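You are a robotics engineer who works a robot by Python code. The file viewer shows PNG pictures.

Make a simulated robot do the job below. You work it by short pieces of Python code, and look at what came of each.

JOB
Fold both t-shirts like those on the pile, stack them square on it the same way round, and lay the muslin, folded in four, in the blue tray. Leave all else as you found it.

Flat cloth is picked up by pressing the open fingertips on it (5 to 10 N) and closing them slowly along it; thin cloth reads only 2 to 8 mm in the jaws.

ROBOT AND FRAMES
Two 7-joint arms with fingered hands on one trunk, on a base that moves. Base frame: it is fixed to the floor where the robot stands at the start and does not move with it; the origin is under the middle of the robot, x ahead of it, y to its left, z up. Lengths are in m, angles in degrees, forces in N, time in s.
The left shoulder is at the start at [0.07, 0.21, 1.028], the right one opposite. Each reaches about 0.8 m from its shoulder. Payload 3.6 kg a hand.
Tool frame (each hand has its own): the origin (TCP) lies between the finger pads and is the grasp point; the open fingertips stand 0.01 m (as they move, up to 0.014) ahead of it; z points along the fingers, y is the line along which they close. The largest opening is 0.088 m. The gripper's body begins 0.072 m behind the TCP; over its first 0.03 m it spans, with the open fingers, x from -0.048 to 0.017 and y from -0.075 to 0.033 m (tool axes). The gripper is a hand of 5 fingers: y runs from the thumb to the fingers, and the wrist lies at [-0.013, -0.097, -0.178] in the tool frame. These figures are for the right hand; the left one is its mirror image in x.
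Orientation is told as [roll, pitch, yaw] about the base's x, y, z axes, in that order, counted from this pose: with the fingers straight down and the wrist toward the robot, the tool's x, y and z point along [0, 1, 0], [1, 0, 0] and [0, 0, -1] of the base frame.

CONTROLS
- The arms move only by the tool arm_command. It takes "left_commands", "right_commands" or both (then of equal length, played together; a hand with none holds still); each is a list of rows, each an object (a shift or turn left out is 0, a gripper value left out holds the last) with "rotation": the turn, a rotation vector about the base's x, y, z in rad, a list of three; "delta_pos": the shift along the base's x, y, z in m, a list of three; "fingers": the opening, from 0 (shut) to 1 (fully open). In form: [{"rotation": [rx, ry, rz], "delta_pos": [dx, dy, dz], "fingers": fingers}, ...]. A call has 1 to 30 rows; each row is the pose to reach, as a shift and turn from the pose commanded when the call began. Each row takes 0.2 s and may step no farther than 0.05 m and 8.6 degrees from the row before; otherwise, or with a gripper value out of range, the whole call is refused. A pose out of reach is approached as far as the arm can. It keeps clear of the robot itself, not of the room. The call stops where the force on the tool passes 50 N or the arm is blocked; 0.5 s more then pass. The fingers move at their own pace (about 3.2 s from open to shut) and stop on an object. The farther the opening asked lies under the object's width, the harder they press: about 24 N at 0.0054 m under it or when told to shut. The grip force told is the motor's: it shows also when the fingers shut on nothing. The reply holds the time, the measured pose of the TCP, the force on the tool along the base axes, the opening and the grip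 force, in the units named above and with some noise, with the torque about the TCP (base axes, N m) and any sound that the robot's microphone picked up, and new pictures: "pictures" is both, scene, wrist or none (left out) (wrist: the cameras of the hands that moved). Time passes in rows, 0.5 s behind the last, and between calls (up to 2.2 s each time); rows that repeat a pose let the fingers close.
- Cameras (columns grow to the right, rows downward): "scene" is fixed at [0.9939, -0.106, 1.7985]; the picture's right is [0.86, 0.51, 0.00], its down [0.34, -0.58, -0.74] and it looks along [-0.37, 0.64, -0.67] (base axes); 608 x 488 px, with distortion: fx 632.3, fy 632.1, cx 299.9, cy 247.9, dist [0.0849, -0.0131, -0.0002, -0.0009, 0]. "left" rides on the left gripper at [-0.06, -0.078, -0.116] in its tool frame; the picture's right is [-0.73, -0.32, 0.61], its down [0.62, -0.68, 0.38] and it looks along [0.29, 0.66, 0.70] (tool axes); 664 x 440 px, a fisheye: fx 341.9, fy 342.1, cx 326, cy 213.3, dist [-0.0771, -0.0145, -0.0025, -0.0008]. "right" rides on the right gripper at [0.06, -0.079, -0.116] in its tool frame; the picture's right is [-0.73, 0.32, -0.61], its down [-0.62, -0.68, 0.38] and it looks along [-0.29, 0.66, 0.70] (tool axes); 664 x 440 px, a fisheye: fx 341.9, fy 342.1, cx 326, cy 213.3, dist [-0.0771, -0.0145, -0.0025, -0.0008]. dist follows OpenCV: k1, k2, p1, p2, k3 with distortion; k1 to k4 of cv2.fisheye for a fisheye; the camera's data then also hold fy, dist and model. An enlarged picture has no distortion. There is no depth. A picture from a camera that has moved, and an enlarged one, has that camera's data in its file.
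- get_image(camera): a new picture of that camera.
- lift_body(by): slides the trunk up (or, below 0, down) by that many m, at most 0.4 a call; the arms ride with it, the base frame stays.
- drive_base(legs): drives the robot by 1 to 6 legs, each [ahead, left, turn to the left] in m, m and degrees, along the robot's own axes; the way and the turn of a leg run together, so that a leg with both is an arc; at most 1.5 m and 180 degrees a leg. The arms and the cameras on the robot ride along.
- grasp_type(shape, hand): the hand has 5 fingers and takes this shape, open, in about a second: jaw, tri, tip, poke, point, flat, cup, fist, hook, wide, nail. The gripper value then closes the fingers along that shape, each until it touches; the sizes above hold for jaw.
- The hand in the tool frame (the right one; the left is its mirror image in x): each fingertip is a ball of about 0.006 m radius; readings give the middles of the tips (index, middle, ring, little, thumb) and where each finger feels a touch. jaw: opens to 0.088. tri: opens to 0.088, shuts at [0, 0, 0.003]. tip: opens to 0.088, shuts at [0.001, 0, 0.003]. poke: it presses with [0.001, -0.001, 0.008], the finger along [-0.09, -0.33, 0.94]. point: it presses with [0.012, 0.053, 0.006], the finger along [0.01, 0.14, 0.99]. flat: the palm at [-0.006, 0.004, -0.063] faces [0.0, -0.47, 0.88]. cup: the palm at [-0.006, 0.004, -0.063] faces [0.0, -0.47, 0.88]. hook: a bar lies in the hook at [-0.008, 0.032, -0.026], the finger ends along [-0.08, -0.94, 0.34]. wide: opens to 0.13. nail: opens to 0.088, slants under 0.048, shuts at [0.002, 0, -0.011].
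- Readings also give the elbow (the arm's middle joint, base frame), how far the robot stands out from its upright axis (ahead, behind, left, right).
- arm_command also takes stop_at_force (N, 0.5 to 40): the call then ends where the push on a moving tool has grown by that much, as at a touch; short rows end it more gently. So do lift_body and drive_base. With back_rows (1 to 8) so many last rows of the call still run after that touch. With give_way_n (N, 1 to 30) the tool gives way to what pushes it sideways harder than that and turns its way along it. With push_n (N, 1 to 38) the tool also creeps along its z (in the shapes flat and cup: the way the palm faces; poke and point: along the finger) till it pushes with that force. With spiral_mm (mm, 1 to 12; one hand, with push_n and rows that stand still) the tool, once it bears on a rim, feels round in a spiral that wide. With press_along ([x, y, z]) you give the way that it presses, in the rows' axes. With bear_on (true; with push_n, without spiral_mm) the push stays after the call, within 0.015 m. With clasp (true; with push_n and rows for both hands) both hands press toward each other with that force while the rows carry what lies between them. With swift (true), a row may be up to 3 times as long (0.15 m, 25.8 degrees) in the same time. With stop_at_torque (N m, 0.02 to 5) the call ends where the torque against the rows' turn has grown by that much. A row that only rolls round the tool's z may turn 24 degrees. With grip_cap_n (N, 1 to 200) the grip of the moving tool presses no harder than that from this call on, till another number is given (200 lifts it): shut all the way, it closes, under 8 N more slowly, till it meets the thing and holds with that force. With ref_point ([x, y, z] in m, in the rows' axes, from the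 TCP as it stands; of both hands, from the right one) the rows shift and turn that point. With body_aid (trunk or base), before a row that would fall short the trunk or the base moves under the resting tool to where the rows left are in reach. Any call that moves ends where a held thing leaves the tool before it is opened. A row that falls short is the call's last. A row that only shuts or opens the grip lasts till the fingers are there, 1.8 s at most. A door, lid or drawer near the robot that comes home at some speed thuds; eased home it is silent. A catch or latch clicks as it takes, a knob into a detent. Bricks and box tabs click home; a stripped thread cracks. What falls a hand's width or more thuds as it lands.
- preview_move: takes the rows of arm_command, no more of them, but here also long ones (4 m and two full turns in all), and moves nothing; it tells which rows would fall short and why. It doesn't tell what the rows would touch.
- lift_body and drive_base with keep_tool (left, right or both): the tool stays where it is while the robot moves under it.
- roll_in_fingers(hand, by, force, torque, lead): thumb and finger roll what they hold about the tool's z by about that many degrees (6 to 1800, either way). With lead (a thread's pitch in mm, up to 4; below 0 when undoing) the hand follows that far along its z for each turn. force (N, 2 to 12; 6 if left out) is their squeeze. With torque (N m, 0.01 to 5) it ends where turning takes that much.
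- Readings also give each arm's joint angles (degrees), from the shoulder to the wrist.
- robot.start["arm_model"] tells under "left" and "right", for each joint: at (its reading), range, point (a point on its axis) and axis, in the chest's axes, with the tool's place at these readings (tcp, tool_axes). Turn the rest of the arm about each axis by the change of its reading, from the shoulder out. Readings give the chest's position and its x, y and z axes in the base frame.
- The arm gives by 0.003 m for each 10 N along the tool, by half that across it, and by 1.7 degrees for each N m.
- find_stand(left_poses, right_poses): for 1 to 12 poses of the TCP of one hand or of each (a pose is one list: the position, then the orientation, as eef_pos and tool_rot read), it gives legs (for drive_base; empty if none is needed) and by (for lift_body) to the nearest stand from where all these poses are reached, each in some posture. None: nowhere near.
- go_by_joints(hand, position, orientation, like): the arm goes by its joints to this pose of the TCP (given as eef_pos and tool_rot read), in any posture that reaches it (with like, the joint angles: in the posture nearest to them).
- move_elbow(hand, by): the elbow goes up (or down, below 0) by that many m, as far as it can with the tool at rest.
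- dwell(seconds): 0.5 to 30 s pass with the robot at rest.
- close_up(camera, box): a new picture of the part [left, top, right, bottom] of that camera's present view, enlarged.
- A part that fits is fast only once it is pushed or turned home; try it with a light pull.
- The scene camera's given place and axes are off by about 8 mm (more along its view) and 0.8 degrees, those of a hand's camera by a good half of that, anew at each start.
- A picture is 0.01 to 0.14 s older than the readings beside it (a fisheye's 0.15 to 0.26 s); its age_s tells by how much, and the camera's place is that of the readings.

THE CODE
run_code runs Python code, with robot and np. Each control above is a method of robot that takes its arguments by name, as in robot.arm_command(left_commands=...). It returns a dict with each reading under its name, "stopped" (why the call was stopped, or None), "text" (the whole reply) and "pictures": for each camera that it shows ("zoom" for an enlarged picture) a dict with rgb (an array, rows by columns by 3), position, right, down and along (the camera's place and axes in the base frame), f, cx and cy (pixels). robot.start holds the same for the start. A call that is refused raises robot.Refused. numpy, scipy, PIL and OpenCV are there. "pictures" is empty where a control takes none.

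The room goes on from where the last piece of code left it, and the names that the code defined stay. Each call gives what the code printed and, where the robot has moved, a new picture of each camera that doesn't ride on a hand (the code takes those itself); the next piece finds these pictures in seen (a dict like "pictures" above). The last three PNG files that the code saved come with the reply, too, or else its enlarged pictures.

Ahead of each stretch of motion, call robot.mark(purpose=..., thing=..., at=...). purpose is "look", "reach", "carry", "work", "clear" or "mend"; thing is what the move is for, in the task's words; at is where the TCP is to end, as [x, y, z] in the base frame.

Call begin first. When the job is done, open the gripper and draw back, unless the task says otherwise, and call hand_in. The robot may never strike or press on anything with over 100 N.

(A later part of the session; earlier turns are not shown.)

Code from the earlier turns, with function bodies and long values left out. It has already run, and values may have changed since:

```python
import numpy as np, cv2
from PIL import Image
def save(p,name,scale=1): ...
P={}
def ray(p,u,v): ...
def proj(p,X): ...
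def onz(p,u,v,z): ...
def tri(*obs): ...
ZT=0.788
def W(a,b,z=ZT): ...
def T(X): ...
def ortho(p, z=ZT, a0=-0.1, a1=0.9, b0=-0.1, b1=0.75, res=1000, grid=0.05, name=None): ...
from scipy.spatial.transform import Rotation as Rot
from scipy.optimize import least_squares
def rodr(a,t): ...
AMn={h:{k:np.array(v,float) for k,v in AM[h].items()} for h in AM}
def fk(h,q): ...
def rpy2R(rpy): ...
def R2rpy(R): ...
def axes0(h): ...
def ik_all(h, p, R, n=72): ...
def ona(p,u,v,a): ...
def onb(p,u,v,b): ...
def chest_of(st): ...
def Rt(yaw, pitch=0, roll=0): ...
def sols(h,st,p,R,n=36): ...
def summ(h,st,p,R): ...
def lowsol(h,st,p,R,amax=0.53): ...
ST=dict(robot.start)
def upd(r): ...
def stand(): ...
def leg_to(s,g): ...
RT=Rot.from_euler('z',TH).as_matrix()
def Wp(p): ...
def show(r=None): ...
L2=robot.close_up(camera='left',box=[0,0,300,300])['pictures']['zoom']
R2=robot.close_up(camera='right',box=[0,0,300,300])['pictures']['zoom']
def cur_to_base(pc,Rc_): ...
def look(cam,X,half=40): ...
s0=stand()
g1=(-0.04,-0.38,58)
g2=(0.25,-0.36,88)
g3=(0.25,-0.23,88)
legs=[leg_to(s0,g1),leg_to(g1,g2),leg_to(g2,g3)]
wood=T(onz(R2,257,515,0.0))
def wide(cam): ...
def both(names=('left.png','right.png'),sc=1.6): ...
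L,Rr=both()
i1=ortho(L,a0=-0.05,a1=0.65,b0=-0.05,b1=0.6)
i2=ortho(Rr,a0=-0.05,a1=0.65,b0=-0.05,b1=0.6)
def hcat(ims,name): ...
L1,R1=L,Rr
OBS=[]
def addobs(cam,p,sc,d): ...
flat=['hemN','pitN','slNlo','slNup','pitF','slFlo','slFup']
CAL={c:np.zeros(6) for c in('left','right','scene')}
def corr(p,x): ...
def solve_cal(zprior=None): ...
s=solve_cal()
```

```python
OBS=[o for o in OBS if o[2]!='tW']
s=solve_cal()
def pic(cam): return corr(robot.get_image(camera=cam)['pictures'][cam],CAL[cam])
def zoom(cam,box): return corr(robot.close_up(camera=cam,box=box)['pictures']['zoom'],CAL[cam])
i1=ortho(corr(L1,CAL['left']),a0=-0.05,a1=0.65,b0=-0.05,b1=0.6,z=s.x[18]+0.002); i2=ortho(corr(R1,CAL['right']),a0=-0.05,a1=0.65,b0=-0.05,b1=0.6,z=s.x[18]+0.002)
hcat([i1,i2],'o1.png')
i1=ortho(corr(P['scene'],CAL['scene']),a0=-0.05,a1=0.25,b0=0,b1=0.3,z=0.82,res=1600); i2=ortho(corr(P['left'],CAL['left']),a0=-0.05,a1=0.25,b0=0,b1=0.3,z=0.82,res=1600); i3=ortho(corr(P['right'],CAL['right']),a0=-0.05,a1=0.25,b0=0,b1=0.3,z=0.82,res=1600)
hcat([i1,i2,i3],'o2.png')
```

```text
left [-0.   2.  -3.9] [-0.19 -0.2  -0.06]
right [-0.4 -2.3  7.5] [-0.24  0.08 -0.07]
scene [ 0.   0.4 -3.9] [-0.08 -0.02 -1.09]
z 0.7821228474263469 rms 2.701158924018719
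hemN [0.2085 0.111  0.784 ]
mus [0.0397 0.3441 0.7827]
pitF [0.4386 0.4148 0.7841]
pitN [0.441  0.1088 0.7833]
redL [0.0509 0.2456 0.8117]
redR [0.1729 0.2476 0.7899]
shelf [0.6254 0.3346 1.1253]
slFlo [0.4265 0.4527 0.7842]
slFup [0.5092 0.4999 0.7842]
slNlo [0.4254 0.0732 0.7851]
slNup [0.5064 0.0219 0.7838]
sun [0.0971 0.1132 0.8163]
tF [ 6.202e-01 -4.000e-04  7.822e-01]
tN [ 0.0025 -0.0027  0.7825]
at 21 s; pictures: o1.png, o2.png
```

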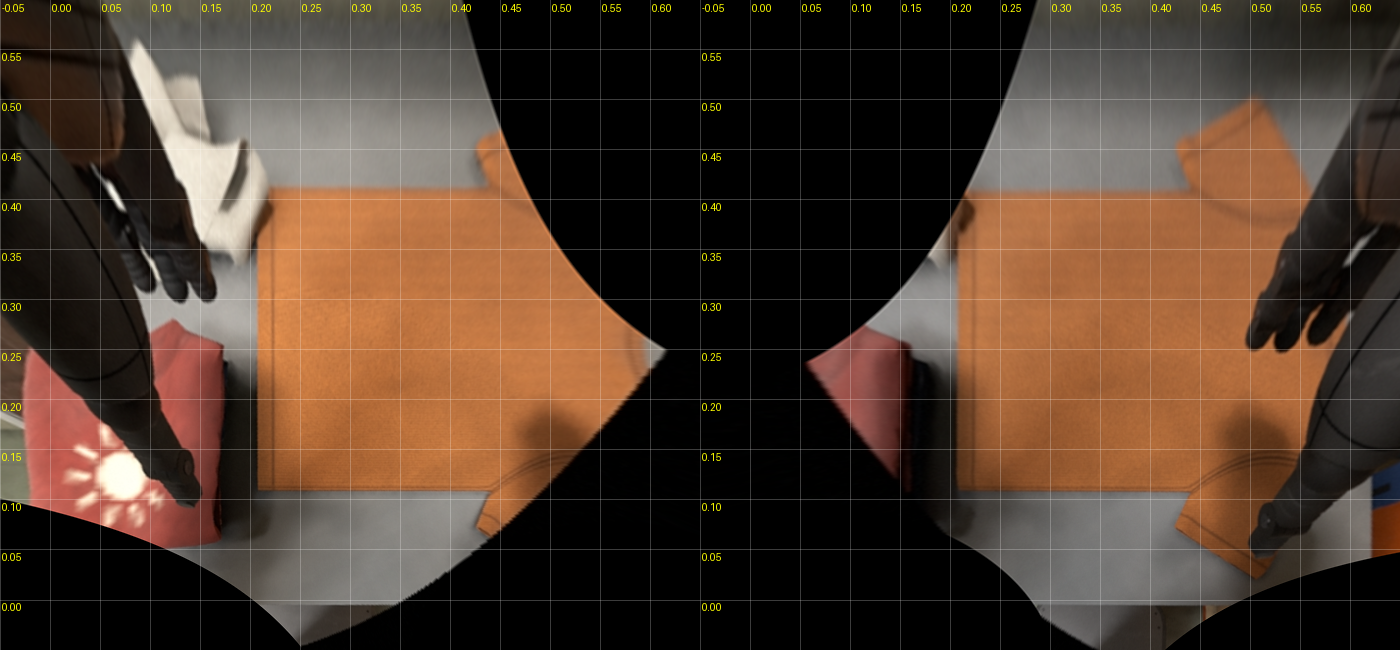

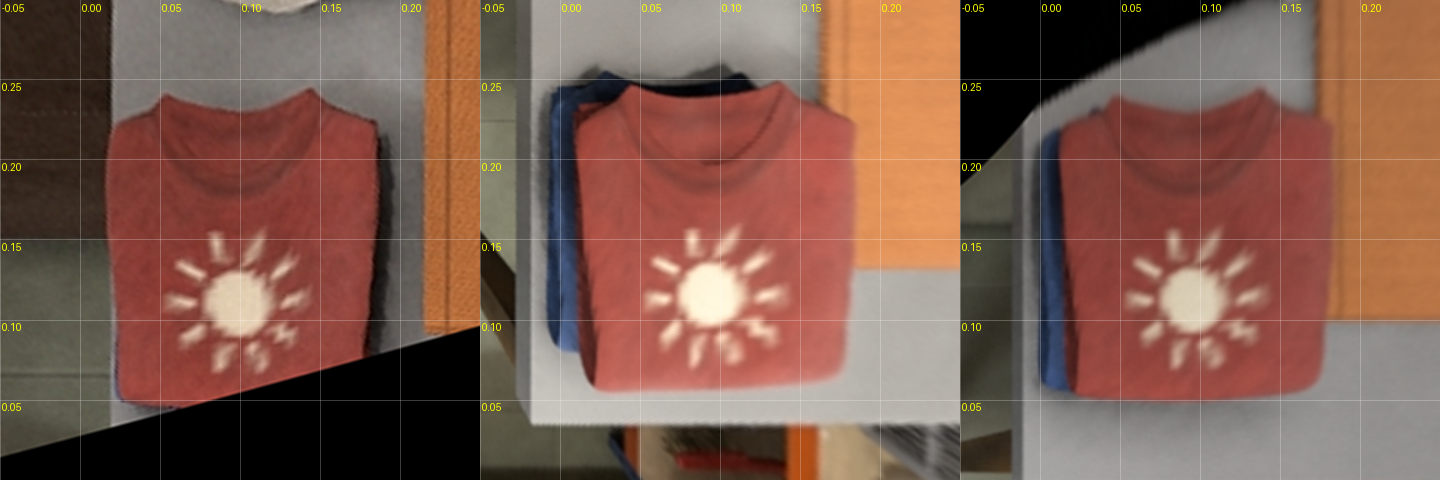

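```python
OBS=[o for o in OBS if not(o[1] is L1 and o[2]=='redR')]
ZT=0.783
from scipy.spatial.transform import Slerp
def pose(h): return T(ST[h+'_eef_pos']).astype(float), RT.T@rpy2R(ST[h+'_tool_rot'])
def tips(h):
    p,R=pose(h); return p+np.array(ST[h+'_fingertips'])@R.T
def rows_from(h,path):
    # path: list of (p,R,f) in table frame
    p0,R0_=pose(h); out=[]
    for p,R,f in path:
        row={'delta_pos':[float(x) for x in RT@(np.array(p)-p0)]}
        if R is not None: row['rotation']=[float(x) for x in RT@Rot.from_matrix(R@R0_.T).as_rotvec()]
        if f is not None: row['fingers']=float(np.clip(f,0,1))
        out.append(row)
    return out
from scipy.interpolate import PchipInterpolator
def ease(n,k=0.7):
    t=np.arange(1,n+1)/n; return (1-k)*t+k*(3*t*t-2*t**3)
def spline(h,wps,n,ts=None,k=0.7,f0=None):
    # wps: list of (p,R or None,f or None)
    p0,Rs=pose(h); ps=[p0];Rl=[Rs];fs=[f0 if f0 is not None else FING[h]]
    for p,R,f in wps:
        ps.append(np.array(p,float));Rl.append(Rl[-1] if R is None else R);fs.append(fs[-1] if f is None else f)
    ps=np.array(ps)
    if ts is None:
        d=np.linalg.norm(np.diff(ps,axis=0),axis=1)+np.array([Rot.from_matrix(Rl[i+1]@Rl[i].T).magnitude() for i in range(len(wps))])*0.25+1e-4
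        ts=np.r_[0,np.cumsum(d)]/d.sum()
    else: ts=np.r_[0,ts]
    t=np.clip(ease(n,k),0,1); P_=PchipInterpolator(ts,ps)(t); Rr_=Slerp(ts,Rot.from_matrix(Rl))(np.clip(t,0,ts[-1])).as_matrix(); F=np.interp(t,ts,fs)
    chg=len(set(fs))>1
    return [(P_[i],Rr_[i],F[i] if chg else None) for i in range(n)]
FING={'left':1.0,'right':1.0}
def run(left=None,right=None,quiet=False,check=True,**kw):
    a={}
    if left is not None: a['left_commands']=rows_from('left',left)
    if right is not None: a['right_commands']=rows_from('right',right)
    if check:
        pv=robot.preview_move(**a)
        if 'every row is in reach' not in pv['text'] or 'fall short' in pv['text']:
            print('PREVIEW:',pv['text'][:700]); raise RuntimeError('preview')
    r=upd(robot.arm_command(**a,**kw))
    for h,pa in(('left',left),('right',right)):
        if pa is not None:
            fs=[x[2] for x in pa if x[2] is not None]
            if fs: FING[h]=fs[-1]
    if not quiet: show(r)
    return r
def mark(purpose,thing,p): robot.mark(purpose=purpose,thing=thing,at=[float(x) for x in Wp(p)])
mark('reach','orange t-shirt',(0.495,0.065,0.80))
r=run(left=spline('left',[((0.235,0.122,0.812),Rt(90),0.42)],9),right=spline('right',[((0.492,0.064,0.812),Rt(90),0.5)],9))
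print(ST['left_fingertips'],ST['right_fingertips'])
def both(names=('left.png','right.png'),sc=1.6):
    out=[]
    for c,n in zip(('left','right'),names):
        p=pic(c); out.append(p)
        if n: save(p,n,sc)
    return out
L,Rr=both()
```

```text
stopped: None t 23.3
left [0.2353 0.1208 0.8128] [ 0.   0.  89.9] F [0.2 0.8 0. ] w 0.0342 g 0.0 elb [ 0.02 -0.18  1.02] q [-10   8 -42 102 -29 -64  51]
right [0.492  0.0629 0.8124] [-0.2  0.1 90. ] F [0.1 0.2 0.5] w 0.0439 g 0.1 elb [ 0.54 -0.31  1.07] q [-35  16  -4 117   3 -43  13]
stand [ 0.25  -0.228 87.9    1.328] out [0.4, 0.27, 0.3, 0.35]
[[-0.0047, 0.0232, 0.0041], [0.0088, 0.0241, 0.0028], [0.0234, 0.0249, -0.0006], [0.0364, 0.0259, -0.0099], [0.0001, -0.0239, 0.0028]] [[0.0046, 0.0277, 0.003], [-0.0095, 0.028, 0.0027], [-0.0235, 0.0293, 0.0003], [-0.0361, 0.0301, -0.0097], [-0.0001, -0.0275, 0.0018]]
at 23 s; pictures: scene, left.png, right.png
```

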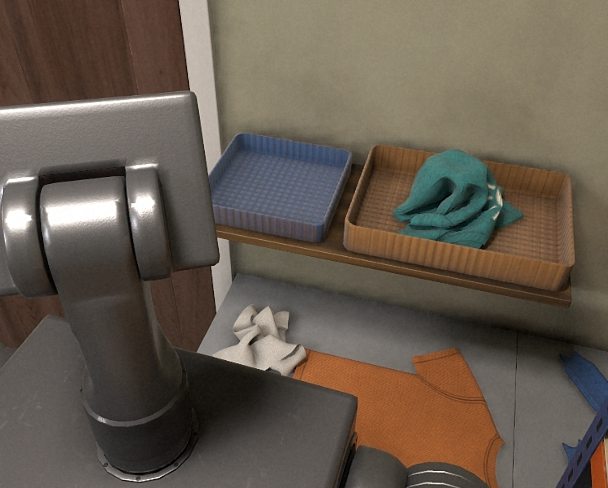

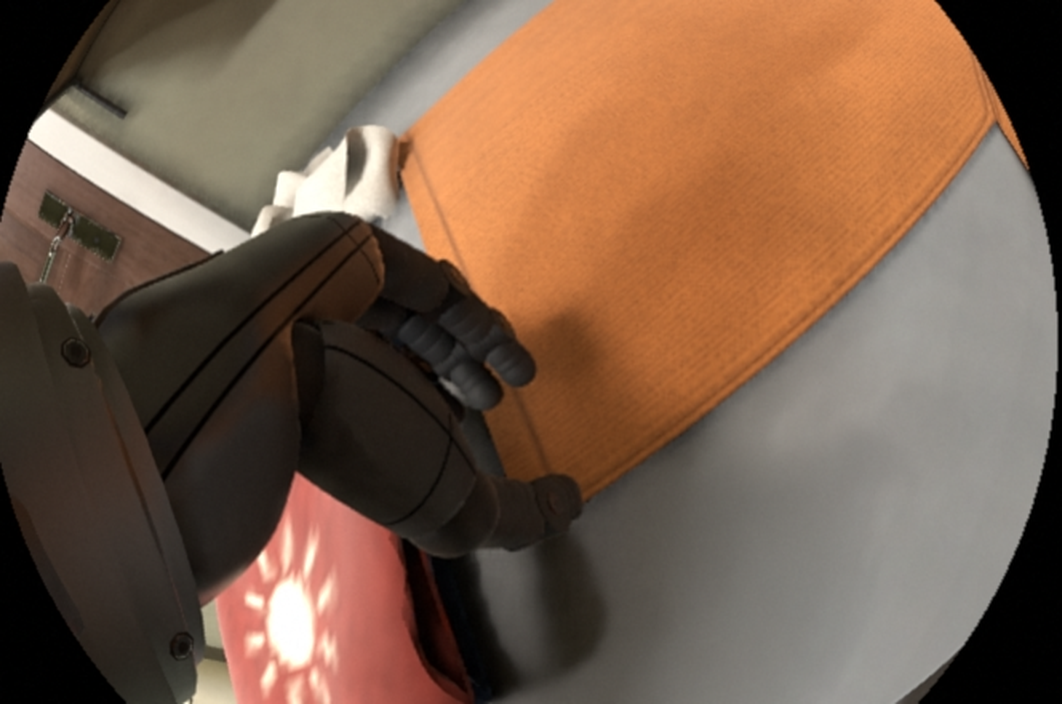

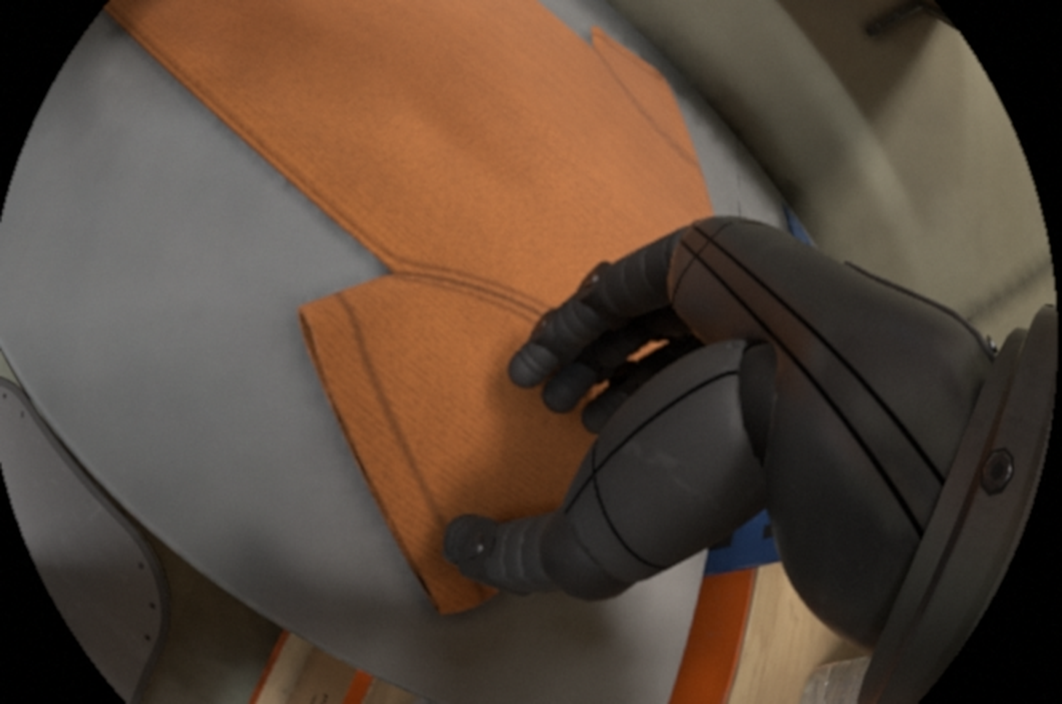

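```python
def jac(h,q):
    m=AMn[h];R=np.eye(3);t=np.zeros(3);ax=[];pts=[]
    for i in range(7):
        p=m['point'][i];pts.append(R@p+t);ax.append(R@m['axis'][i])
        Ri=rodr(m['axis'][i],np.radians(q[i]-m['at'][i]));t=R@(p-Ri@p)+t;R=R@Ri
    p=R@m['tcp']+t
    J=np.array([np.r_[np.cross(a,p-o),a] for a,o in zip(ax,pts)]).T
    return J,p,R@m['tool_axes'].T,np.array(pts)
def track(h,q,path,st=None,sub=3):
    st=st or stand(); c,Rc=chest_of(st); q=np.array(q,float); out=[]
    rng=AMn[h]['range']
    for p,R,f in path:
        pc=Rc.T@(np.array(p)-c);Rr_=Rc.T@R
        for it in range(12):
            J,pp,RR,pts=jac(h,q); e=np.r_[pc-pp,Rot.from_matrix(Rr_@RR.T).as_rotvec()]
            if np.linalg.norm(e)<2e-4: break
            dq=np.linalg.pinv(J,1e-3)@e
            lock=((q+np.degrees(dq)<rng[:,0])|(q+np.degrees(dq)>rng[:,1]))
            if lock.any():
                J2=J.copy();J2[:,lock]=0;dq=np.linalg.pinv(J2,1e-3)@e
            dq*=min(1,0.08/np.abs(dq).max()); q=np.clip(q+np.degrees(dq),rng[:,0],rng[:,1])
        out.append((q.copy(),c+pts@Rc.T,np.linalg.norm(e)))
    return out
for h,q0,pa,pb in(('right',[-32,9,-6,134,-2,-66,12],(0.4516,0.0878,0.9077),(0.492,0.063,0.812)),('left',[-16,6,-33,124,-23,-76,32],(0.2016,0.125,0.9077),(0.235,0.121,0.813))):
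    o=track(h,q0,[(np.array(pa)*(1-t)+np.array(pb)*t,Rt(88+2*t),None) for t in np.linspace(0,1,10)])
    print(np.round(o[-1][0]),np.round(o[-1][1][3],3),ST[h+'_joint angles'],T(ST[h+'_elbow']))
path=[((0.492,0.18-0.1*np.cos(t),0.8+0.095*np.sin(t)),Rt(90),None) for t in np.linspace(0,np.pi,9)]
for o in track('right',ST['right_joint angles'],path): print(np.round(o[0]),np.round(o[1][3],3))
```

```text
[-35.  15.  -3. 116.   4. -44.  10.] [ 0.535 -0.315  1.067] [-35.4, 16.0, -3.6, 116.7, 3.1, -43.4, 12.6] [ 0.5398 -0.3128  1.071 ]
[-15.   2. -34. 102. -31. -60.  43.] [ 0.048 -0.208  1.026] [-10.5, 7.8, -41.9, 102.4, -29.1, -63.9, 50.9] [ 0.0184 -0.1838  1.023 ]
[-31.  16.  -5. 112.   4. -43.  12.] [ 0.54  -0.296  1.058]
[-31.  17.  -4. 119.   5. -50.  12.] [ 0.546 -0.295  1.06 ]
[-27.  18.  -4. 123.   6. -58.  13.] [ 0.552 -0.276  1.053]
[-20.  18.  -4. 122.   8. -64.  12.] [ 0.554 -0.243  1.043]
[-12.  17.  -6. 118.   9. -67.  12.] [ 0.553 -0.203  1.035]
[ -5.  16.  -7. 110.   9. -66.  11.] [ 0.548 -0.166  1.031]
[  1.  15.  -9. 100.   9. -62.  10.] [ 0.541 -0.136  1.031]
[  5.  14. -10.  89.   9. -55.   9.] [ 0.534 -0.115  1.032]
[  7.  12. -11.  80.   9. -48.   8.] [ 0.527 -0.103  1.033]
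at 23 s; pictures: none, as the robot has not moved
```

```python
mark('reach','orange t-shirt',(0.492,0.064,0.795))
r=upd(robot.move_elbow(hand='right',by=-0.008)); show(r)
def hold(h,n,dp=(0,0,0),f=None):
    p,R=pose(h); return [(p+np.array(dp),R,f)]*n
pl=spline('left',[((0.235,0.123,0.803),Rt(90),None)],2); pr=spline('right',[((0.492,0.064,0.803),Rt(90),None)],2)
r=run(left=pl+[pl[-1]]*5,right=pr+[pr[-1]]*5,push_n=6)
print(r['text'])
print(np.round(tips('left'),4),np.round(tips('right'),4))
L,Rr=both()
```

```text
stopped: None t 24.0
left [0.2349 0.1206 0.8128] [ 0.   0.1 89.9] F [ 0.2  0.  -0.1] w 0.0364 g 0.1 elb [ 0.02 -0.18  1.02] q [-11   8 -42 103 -29 -64  51]
right [0.4916 0.0629 0.8126] [-0.2  0.1 89.9] F [ 0.7 -0.5  0.3] w 0.044 g 0.1 elb [ 0.52 -0.32  1.07] q [-36  12  -1 117   5 -44   6]
stand [ 0.25  -0.228 87.9    1.328] out [0.4, 0.27, 0.3, 0.33]
stopped: None t 25.8
left [0.2354 0.1237 0.7915] [-0.1 -0.3 89.9] F [-0.6  0.2  6.3] w 0.0366 g 0.0 elb [ 0.02 -0.18  1.02] q [-10   7 -42  97 -30 -60  53]
right [0.4922 0.0643 0.7921] [ 0.4 -0.4 89.9] F [ 1.5 -0.6  6.8] w 0.0439 g 0.1 elb [ 0.52 -0.31  1.06] q [-34  12  -1 112   6 -40   6]
stand [ 0.25  -0.228 87.9    1.328] out [0.4, 0.27, 0.29, 0.33]
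clock: 25.8
left_eef_pos: [0.692, 0.3323, 0.7915]
left_tool_rot: [-0.1, -0.3, 105.4]
left_force: [-0.6, 0.0, 6.3]
left_mean force: [-0.09, 0.27, 1.45]
left_wrist_torque: [0.13, 0.02, -0.01]
left_grip_width: 0.0366
left_finger_force: 0.0
left_shape: jaw
left_fingertips: [[-0.0046, 0.024, 0.0029], [0.0088, 0.0231, 0.0029], [0.0234, 0.0249, -0.0006], [0.0364, 0.0259, -0.0099], [-0.0003, -0.0248, 0.0034]]
left_joint angles: [-9.8, 7.1, -41.6, 97.3, -30.2, -59.9, 52.9]
left_elbow: [0.568, -0.018, 1.022]
right_eef_pos: [0.9553, 0.3437, 0.7921]
right_tool_rot: [0.4, -0.4, 105.4]
right_force: [1.6, -0.2, 6.8]
right_mean force: [0.86, 0.07, 1.73]
right_wrist_torque: [-0.01, 0.14, 0.06]
right_grip_width: 0.0439
right_finger_force: 0.1
right_shape: jaw
right_fingertips: [[0.0047, 0.0273, 0.0023], [-0.0095, 0.028, 0.0027], [-0.0235, 0.0293, 0.0003], [-0.0361, 0.0301, -0.0097], [-0.0007, -0.0292, 0.0022]]
right_joint angles: [-34.3, 11.6, -1.1, 111.7, 6.1, -39.7, 5.6]
right_elbow: [1.081, -0.01, 1.063]
left joints allow a turn about the tool's z of: [260.0, -30.0]
right joints allow a turn about the tool's z of: [20.0, -280.0]
trunk travel left (down, up): [-0.864, 0.076]
robot x, y, heading: [0.8003, -0.0023, 103.4]
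stands out: [0.4, 0.27, 0.29, 0.33]
chest position: [0.7998, -0.002, 1.3277]
chest axes: [[-0.2371, 0.9715, 0.0007], [-0.9715, -0.2371, 0.0001], [0.0003, -0.0006, 1.0]]
[[0.24   0.1477 0.7887]
 [0.2266 0.1468 0.7887]
 [0.212  0.1486 0.7922]
 [0.199  0.1496 0.8015]
 [0.2357 0.0989 0.788 ]] [[0.4875 0.0916 0.79  ]
 [0.5017 0.0923 0.7895]
 [0.5157 0.0936 0.7918]
 [0.5284 0.0943 0.8018]
 [0.4928 0.0351 0.7897]]
at 26 s; pictures: scene, left.png, right.png
```

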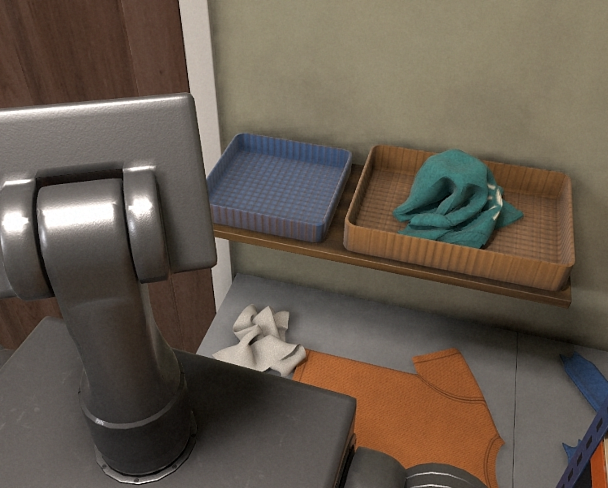

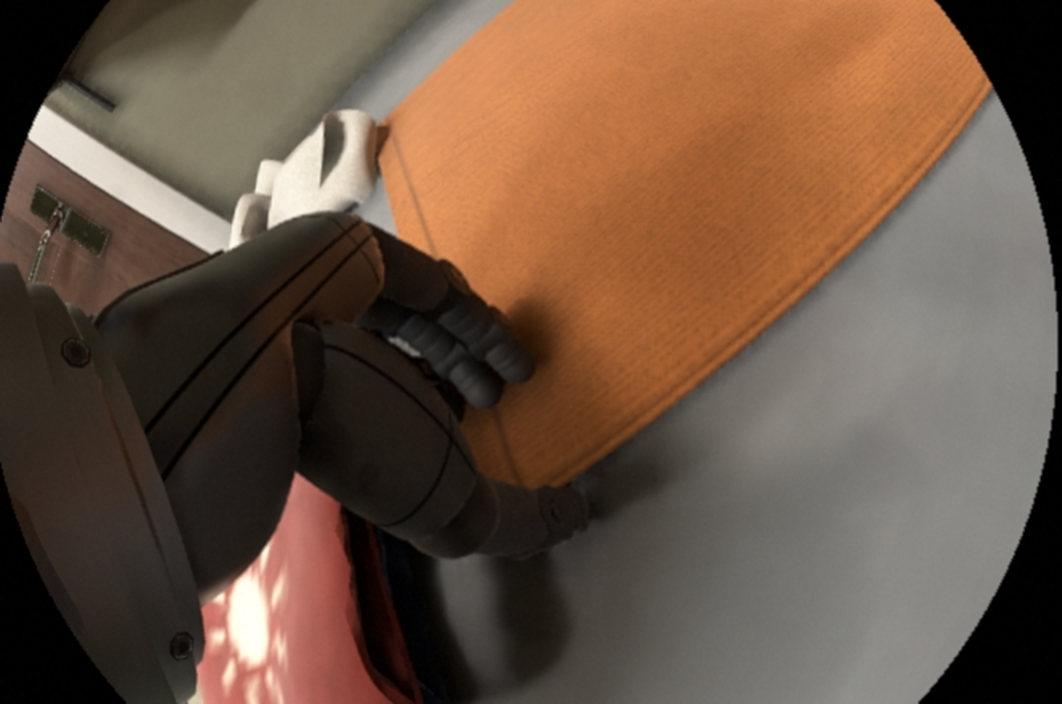

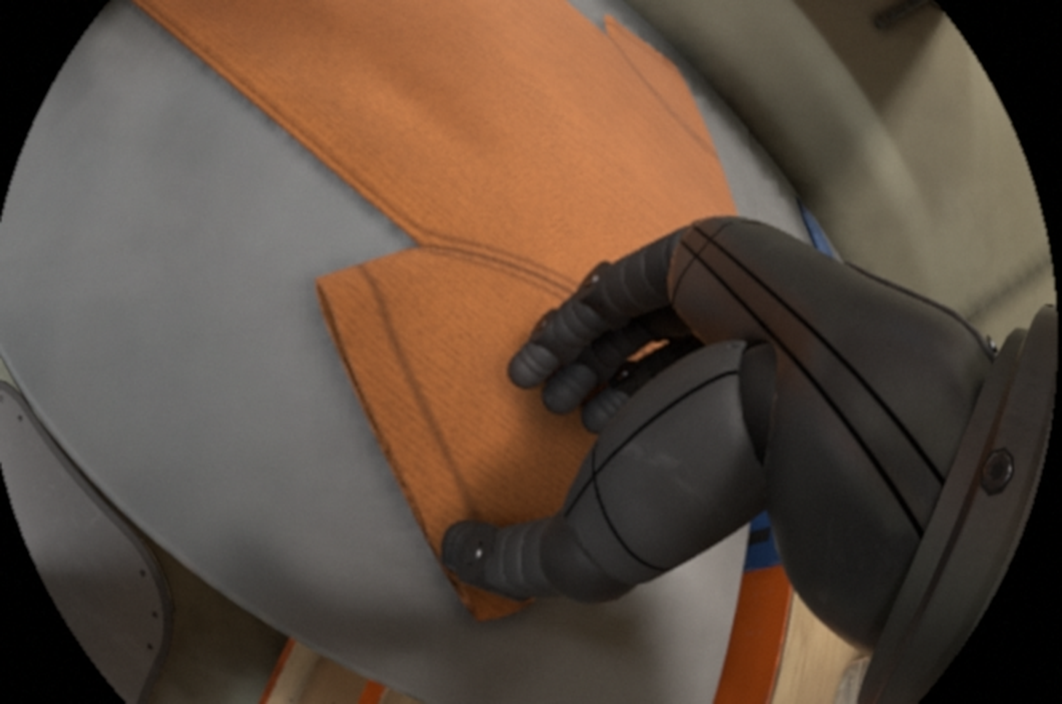

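```python
ZT=0.782
def closing(h,shift,n=8,extra=3,f1=0.0):
    p,R=pose(h); f0=FING[h]; out=[]
    for i in range(1,n+1):
        t=i/n; out.append((p+np.array(shift)*t,None,f0+(f1-f0)*t))
    return out+[out[-1]]*extra
mark('work','orange t-shirt',(0.492,0.083,0.792))
r=run(left=closing('left',(0,0.015,0)),right=closing('right',(0,0.018,0)),push_n=6,check=False)
print([ (k,v) for k,v in r.items() if 'touch' in k or 'feel' in k])
print(np.round(tips('left'),4),np.round(tips('right'),4))
def tipzoom(name='z1.png',half=110):
    zl=zoom('left',[335-half,270-half,335+half,270+half]); zr=zoom('right',[320-half,270-half,320+half,270+half])
    hcat([Image.fromarray(zl['rgb']),Image.fromarray(zr['rgb'])],name); return zl,zr
tipzoom()
```

```text
stopped: None t 28.6
left [0.2356 0.1383 0.7923] [-0.1 -0.3 90.2] F [ 0.4 -0.9  7.2] w 0.0 g 24.6 elb [ 0.03 -0.17  1.02] q [ -8   6 -41  96 -29 -60  52]
right [0.4914 0.0816 0.792 ] [ 0.5 -0.6 90. ] F [-1.  -0.5  7. ] w 0.0068 g 23.7 elb [ 0.52 -0.3   1.06] q [-31  12  -2 110   6 -41   6]
stand [ 0.25  -0.228 87.9    1.328] out [0.4, 0.27, 0.29, 0.33]
[]
[[0.2406 0.1432 0.788 ]
 [0.2261 0.1409 0.7883]
 [0.2129 0.1381 0.7923]
 [0.1998 0.1386 0.8041]
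 [0.2351 0.1333 0.7885]] [[0.49   0.0942 0.7878]
 [0.5001 0.0878 0.7911]
 [0.5146 0.0868 0.7911]
 [0.5278 0.0875 0.8012]
 [0.4895 0.0836 0.7936]]
at 29 s; pictures: scene, z1.png
```

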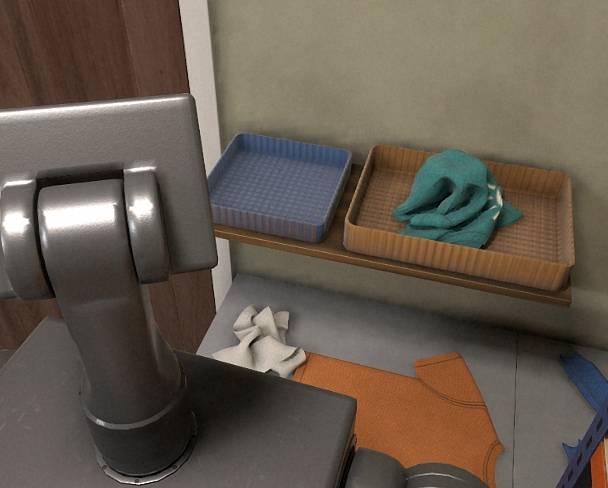

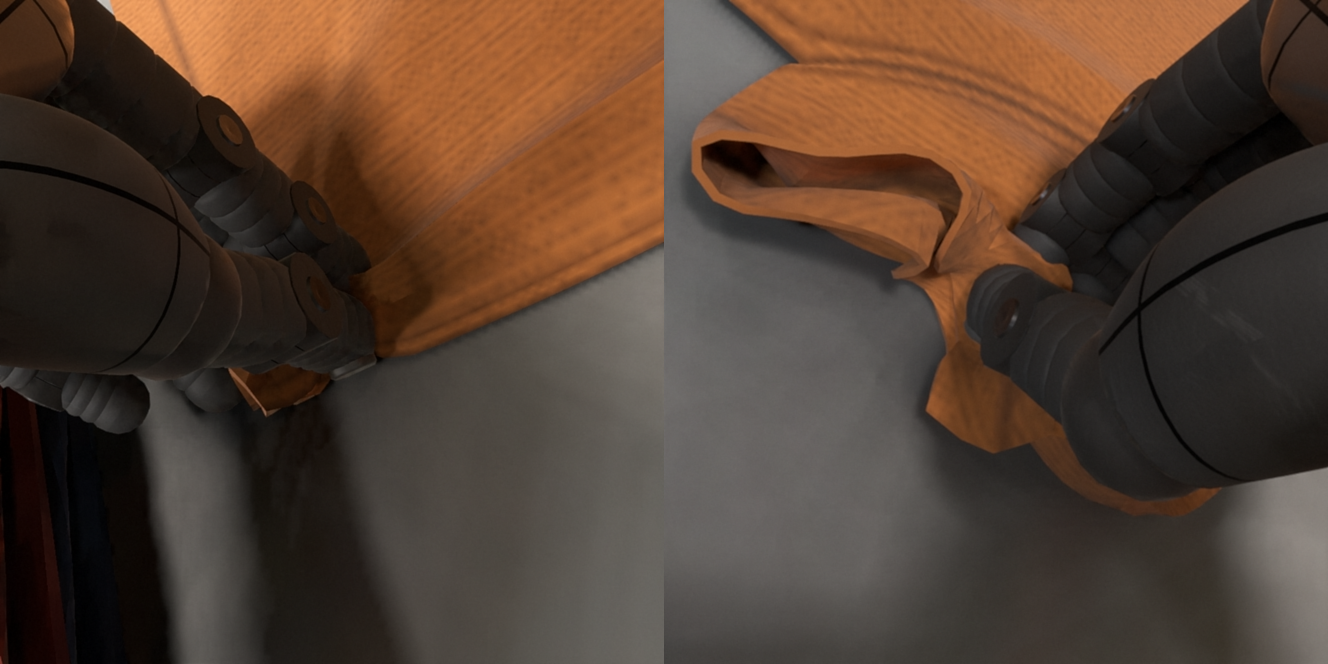

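```python
mark('work','orange t-shirt',(0.492,0.10,0.84))
r=run(left=spline('left',[((0.2356,0.146,0.818),None,None)],4),right=spline('right',[((0.4914,0.098,0.838),None,None)],4))
tipzoom(); L,Rr=both()
```

```text
stopped: None t 30.8
left [0.2354 0.1466 0.8155] [-0.1 -0.2 90.3] F [ 0.  -0.3 -0.7] w 0.0 g 24.2 elb [ 0.01 -0.16  1.02] q [ -5   9 -43 100 -26 -65  52]
right [0.4926 0.0987 0.8355] [ 0.4 -0.2 89.9] F [ 0.8 -0.2 -1.2] w 0.0024 g 23.9 elb [ 0.52 -0.29  1.05] q [-30  13  -1 118   7 -50   6]
stand [ 0.25  -0.228 87.9    1.328] out [0.41, 0.27, 0.3, 0.33]
at 31 s; pictures: scene, z1.png, left.png, right.png
```

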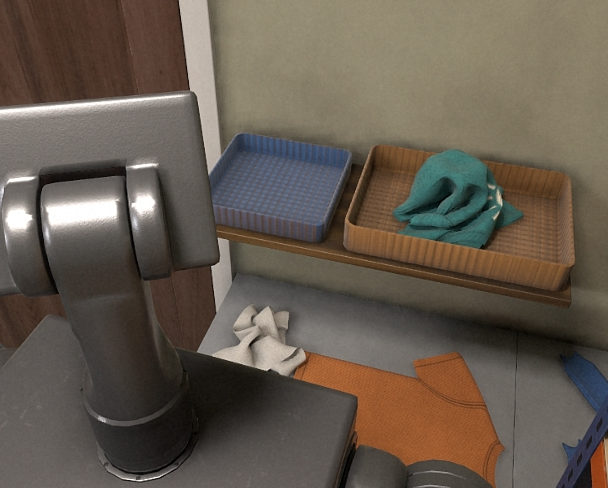

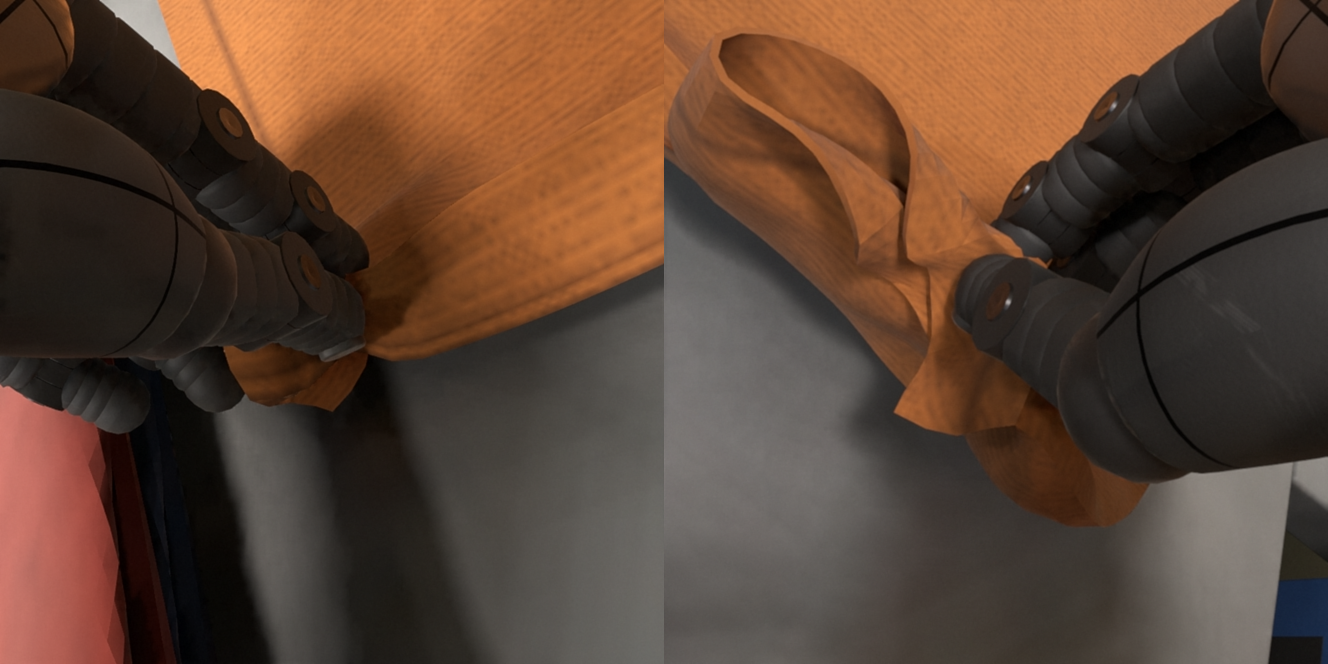

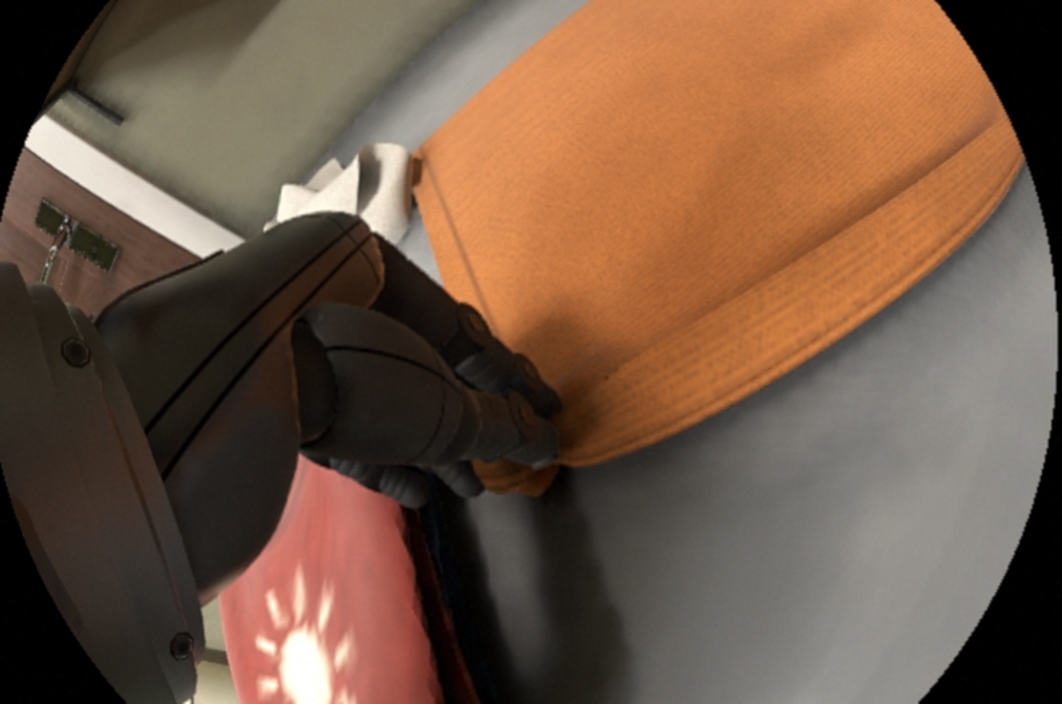

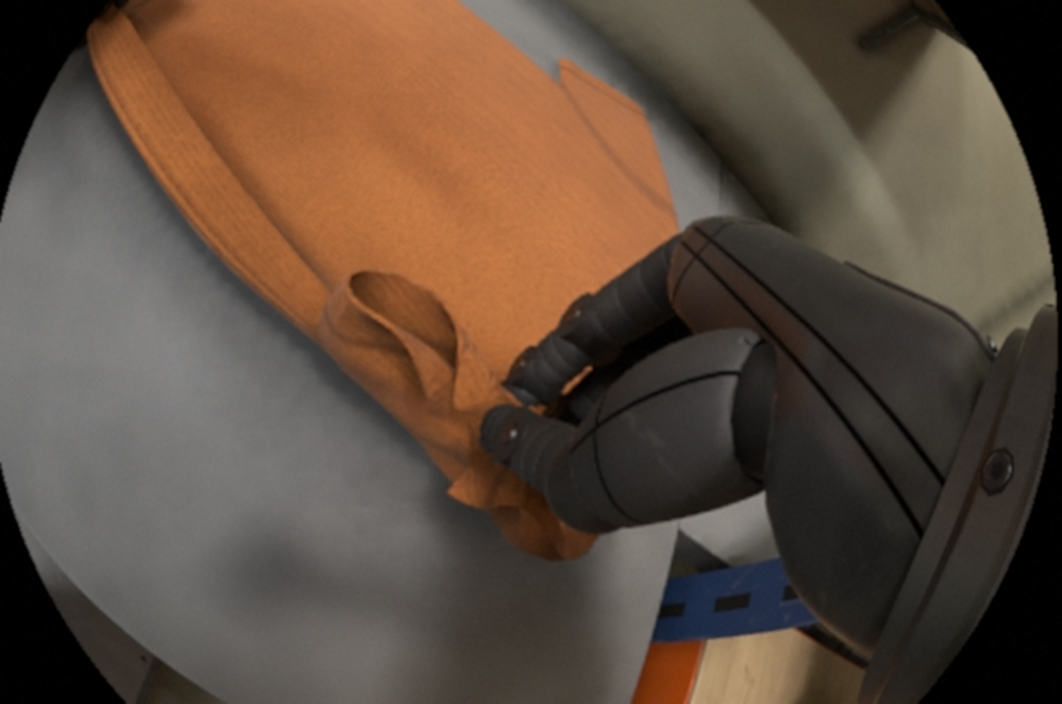

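```python
mark('work','orange t-shirt',(0.492,0.265,0.815))
pl=spline('left',[((0.2356,0.162,0.831),Rt(90),None),((0.2356,0.185,0.836),None,None),((0.2356,0.208,0.827),None,None),((0.2356,0.220,0.810),None,None)],14,ts=[0.22,0.48,0.75,1])
pr=spline('right',[((0.492,0.135,0.868),Rt(90),None),((0.492,0.185,0.877),None,None),((0.492,0.238,0.855),None,None),((0.492,0.267,0.817),None,None)],14,ts=[0.22,0.48,0.75,1])
def elbchk(pl=None,pr=None):
    for h,pa in(('left',pl),('right',pr)):
        if pa is None: continue
        pa2=[];Rl=pose(h)[1]
        for p,R,f in pa:
            pa2.append((p,Rl if R is None else R,f))
        o=track(h,ST[h+'_joint angles'],pa2)
        print(h,'elbow a max %.3f'%max(x[1][3][0] for x in o),'q6 min %.0f'%min(x[0][5] for x in o),'q4 %.0f..%.0f'%(min(x[0][3] for x in o),max(x[0][3] for x in o)),'err %.4f'%max(x[2] for x in o),'end q',np.round(o[-1][0]),'elb',np.round(o[-1][1][3],2),'wr',np.round(o[-1][1][5],2))
elbchk(pl,pr)
r=run(left=pl,right=pr)
L,Rr=both()
def maps(L,Rr,name='o1.png',z=None,**k):
    kk=dict(a0=-0.05,a1=0.65,b0=-0.05,b1=0.6); kk.update(k); z=z or ZT+0.004
    hcat([ortho(L,z=z,**kk),ortho(Rr,z=z,**kk)],name)
maps(L,Rr)
```

```text
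left elbow a max 0.034 q6 min -68 q4 87..101 err 0.0002 end q [  6.   6. -40.  87. -19. -62.  49.] elb [ 0.03 -0.1   1.03] wr [0.22 0.12 0.99]
right elbow a max 0.528 q6 min -64 q4 86..120 err 0.0001 end q [  4.  10.  -6.  86.   8. -52.   4.] elb [ 0.52 -0.12  1.03] wr [0.5  0.17 0.99]
stopped: None t 35.5
left [0.2352 0.2198 0.8091] [ 0.1  0.  89.8] F [ 0.4 -0.   0.3] w 0.0 g 23.7 elb [ 0.02 -0.09  1.03] q [  7   8 -44  88 -18 -63  52]
right [0.4911 0.2665 0.8174] [-0.1  0.2 90.4] F [ 0.6 -0.3  0.7] w 0.0 g 24.0 elb [ 0.53 -0.12  1.03] q [  3  13  -9  88   9 -52   7]
stand [ 0.25  -0.228 87.9    1.328] out [0.54, 0.27, 0.3, 0.34]
at 35 s; pictures: scene, left.png, right.png, o1.png
```

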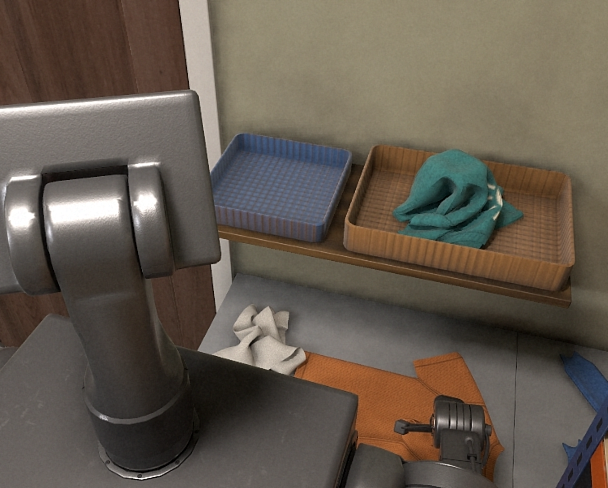

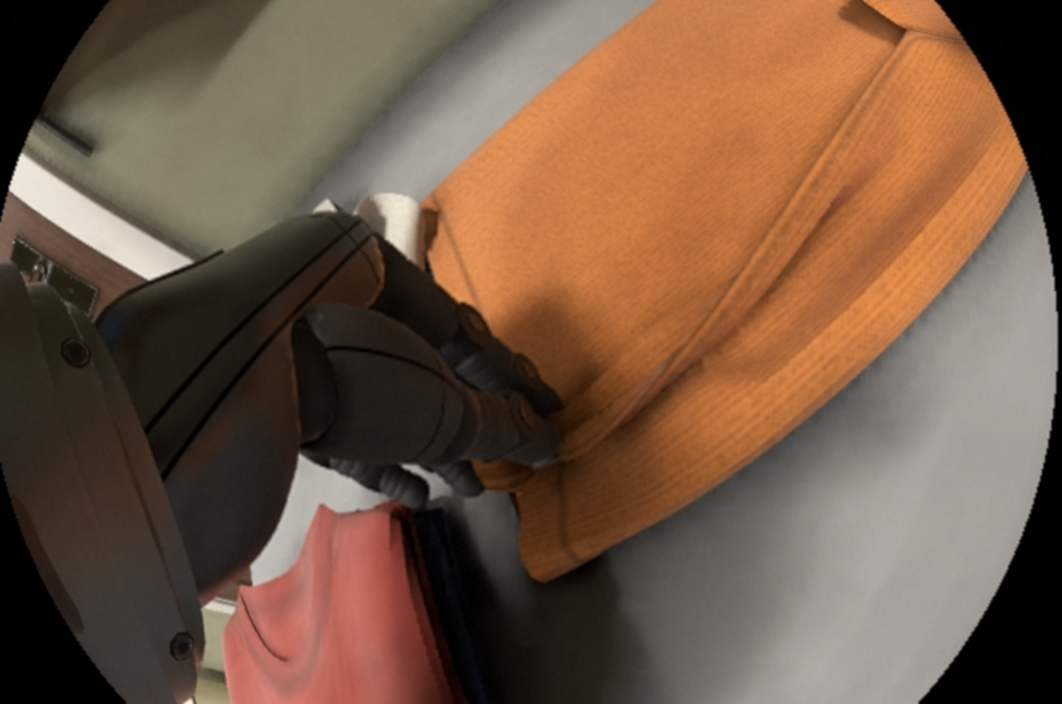

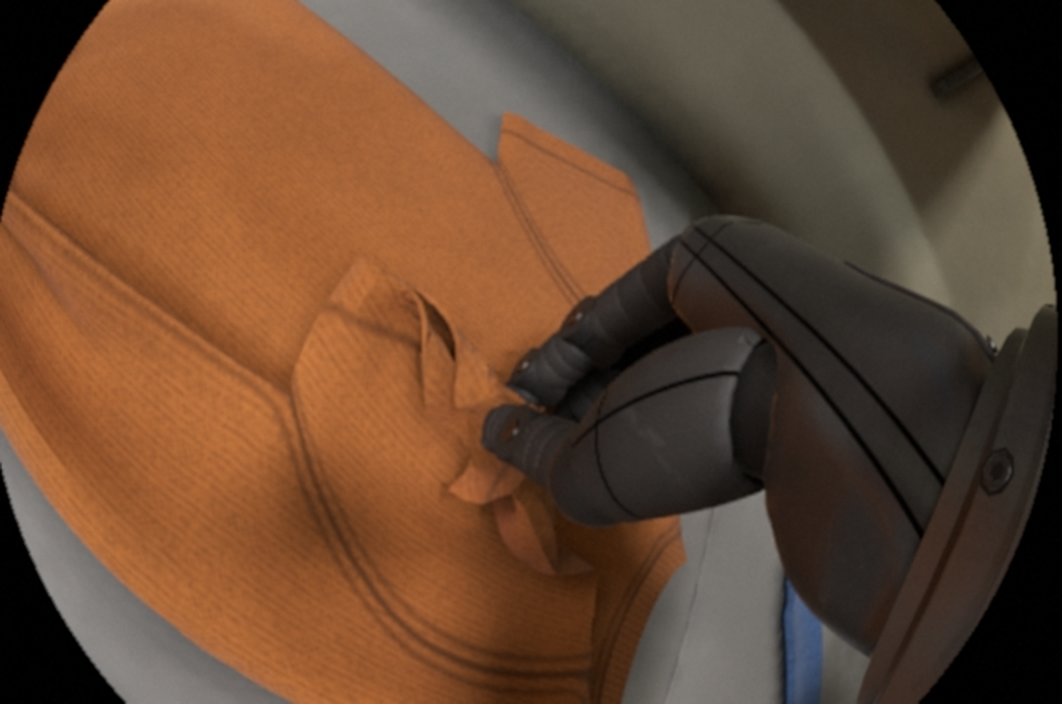

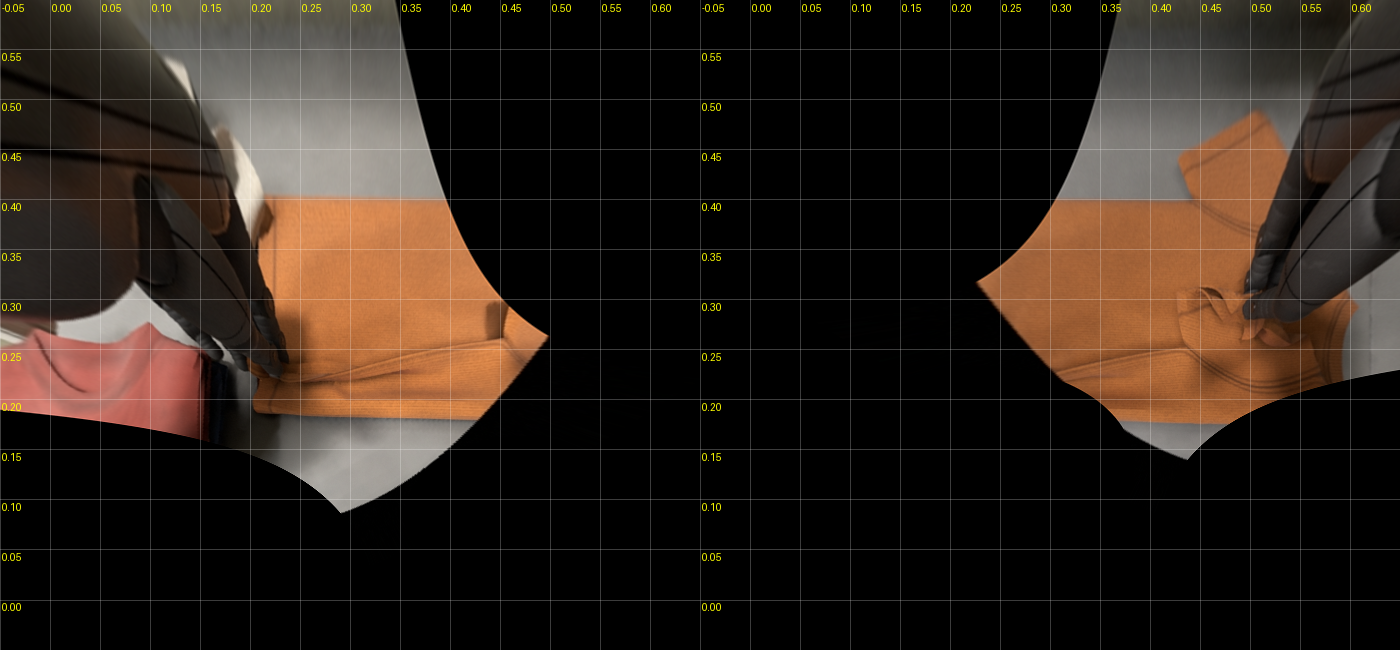

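```python
mark('clear','orange t-shirt',(0.492,0.35,0.85))
pl=spline('left',[((0.2356,0.226,0.806),None,0.12),((0.2356,0.250,0.805),None,0.42),((0.238,0.285,0.808),None,0.42),((0.245,0.315,0.86),None,0.42)],16,ts=[0.15,0.45,0.72,1],k=0.3)
pr=spline('right',[((0.492,0.272,0.811),None,0.12),((0.492,0.298,0.808),None,0.45),((0.492,0.345,0.811),None,0.45),((0.492,0.375,0.86),None,0.45)],16,ts=[0.15,0.45,0.72,1],k=0.3)
elbchk(pl,pr)
r=run(left=pl,right=pr)
L,Rr=both()
maps(L,Rr)
```

```text
left elbow a max 0.051 q6 min -65 q4 72..87 err 0.0002 end q [ 23.   3. -40.  76.  -8. -65.  45.] elb [ 0.05 -0.01  1.05] wr [0.23 0.22 1.04]
right elbow a max 0.528 q6 min -53 q4 62..86 err 0.0002 end q [ 26.  10. -11.  66.  11. -53.   4.] elb [ 0.52 -0.01  1.07] wr [0.51 0.28 1.04]
stopped: None t 39.6
left [0.2457 0.3155 0.86  ] [ 0.1  0.  89.8] F [ 0.4 -0.  -0.4] w 0.0359 g 0.1 elb [ 0.05 -0.01  1.05] q [ 22   2 -40  77  -9 -65  44]
right [0.4928 0.3748 0.8596] [-0.1  0.2 90.4] F [ 0.6 -0.2  0. ] w 0.0389 g 0.1 elb [ 0.53 -0.01  1.07] q [ 24  13 -14  68  13 -54   7]
stand [ 0.25  -0.228 87.9    1.328] out [0.66, 0.27, 0.28, 0.33]
at 40 s; pictures: scene, left.png, right.png, o1.png
```

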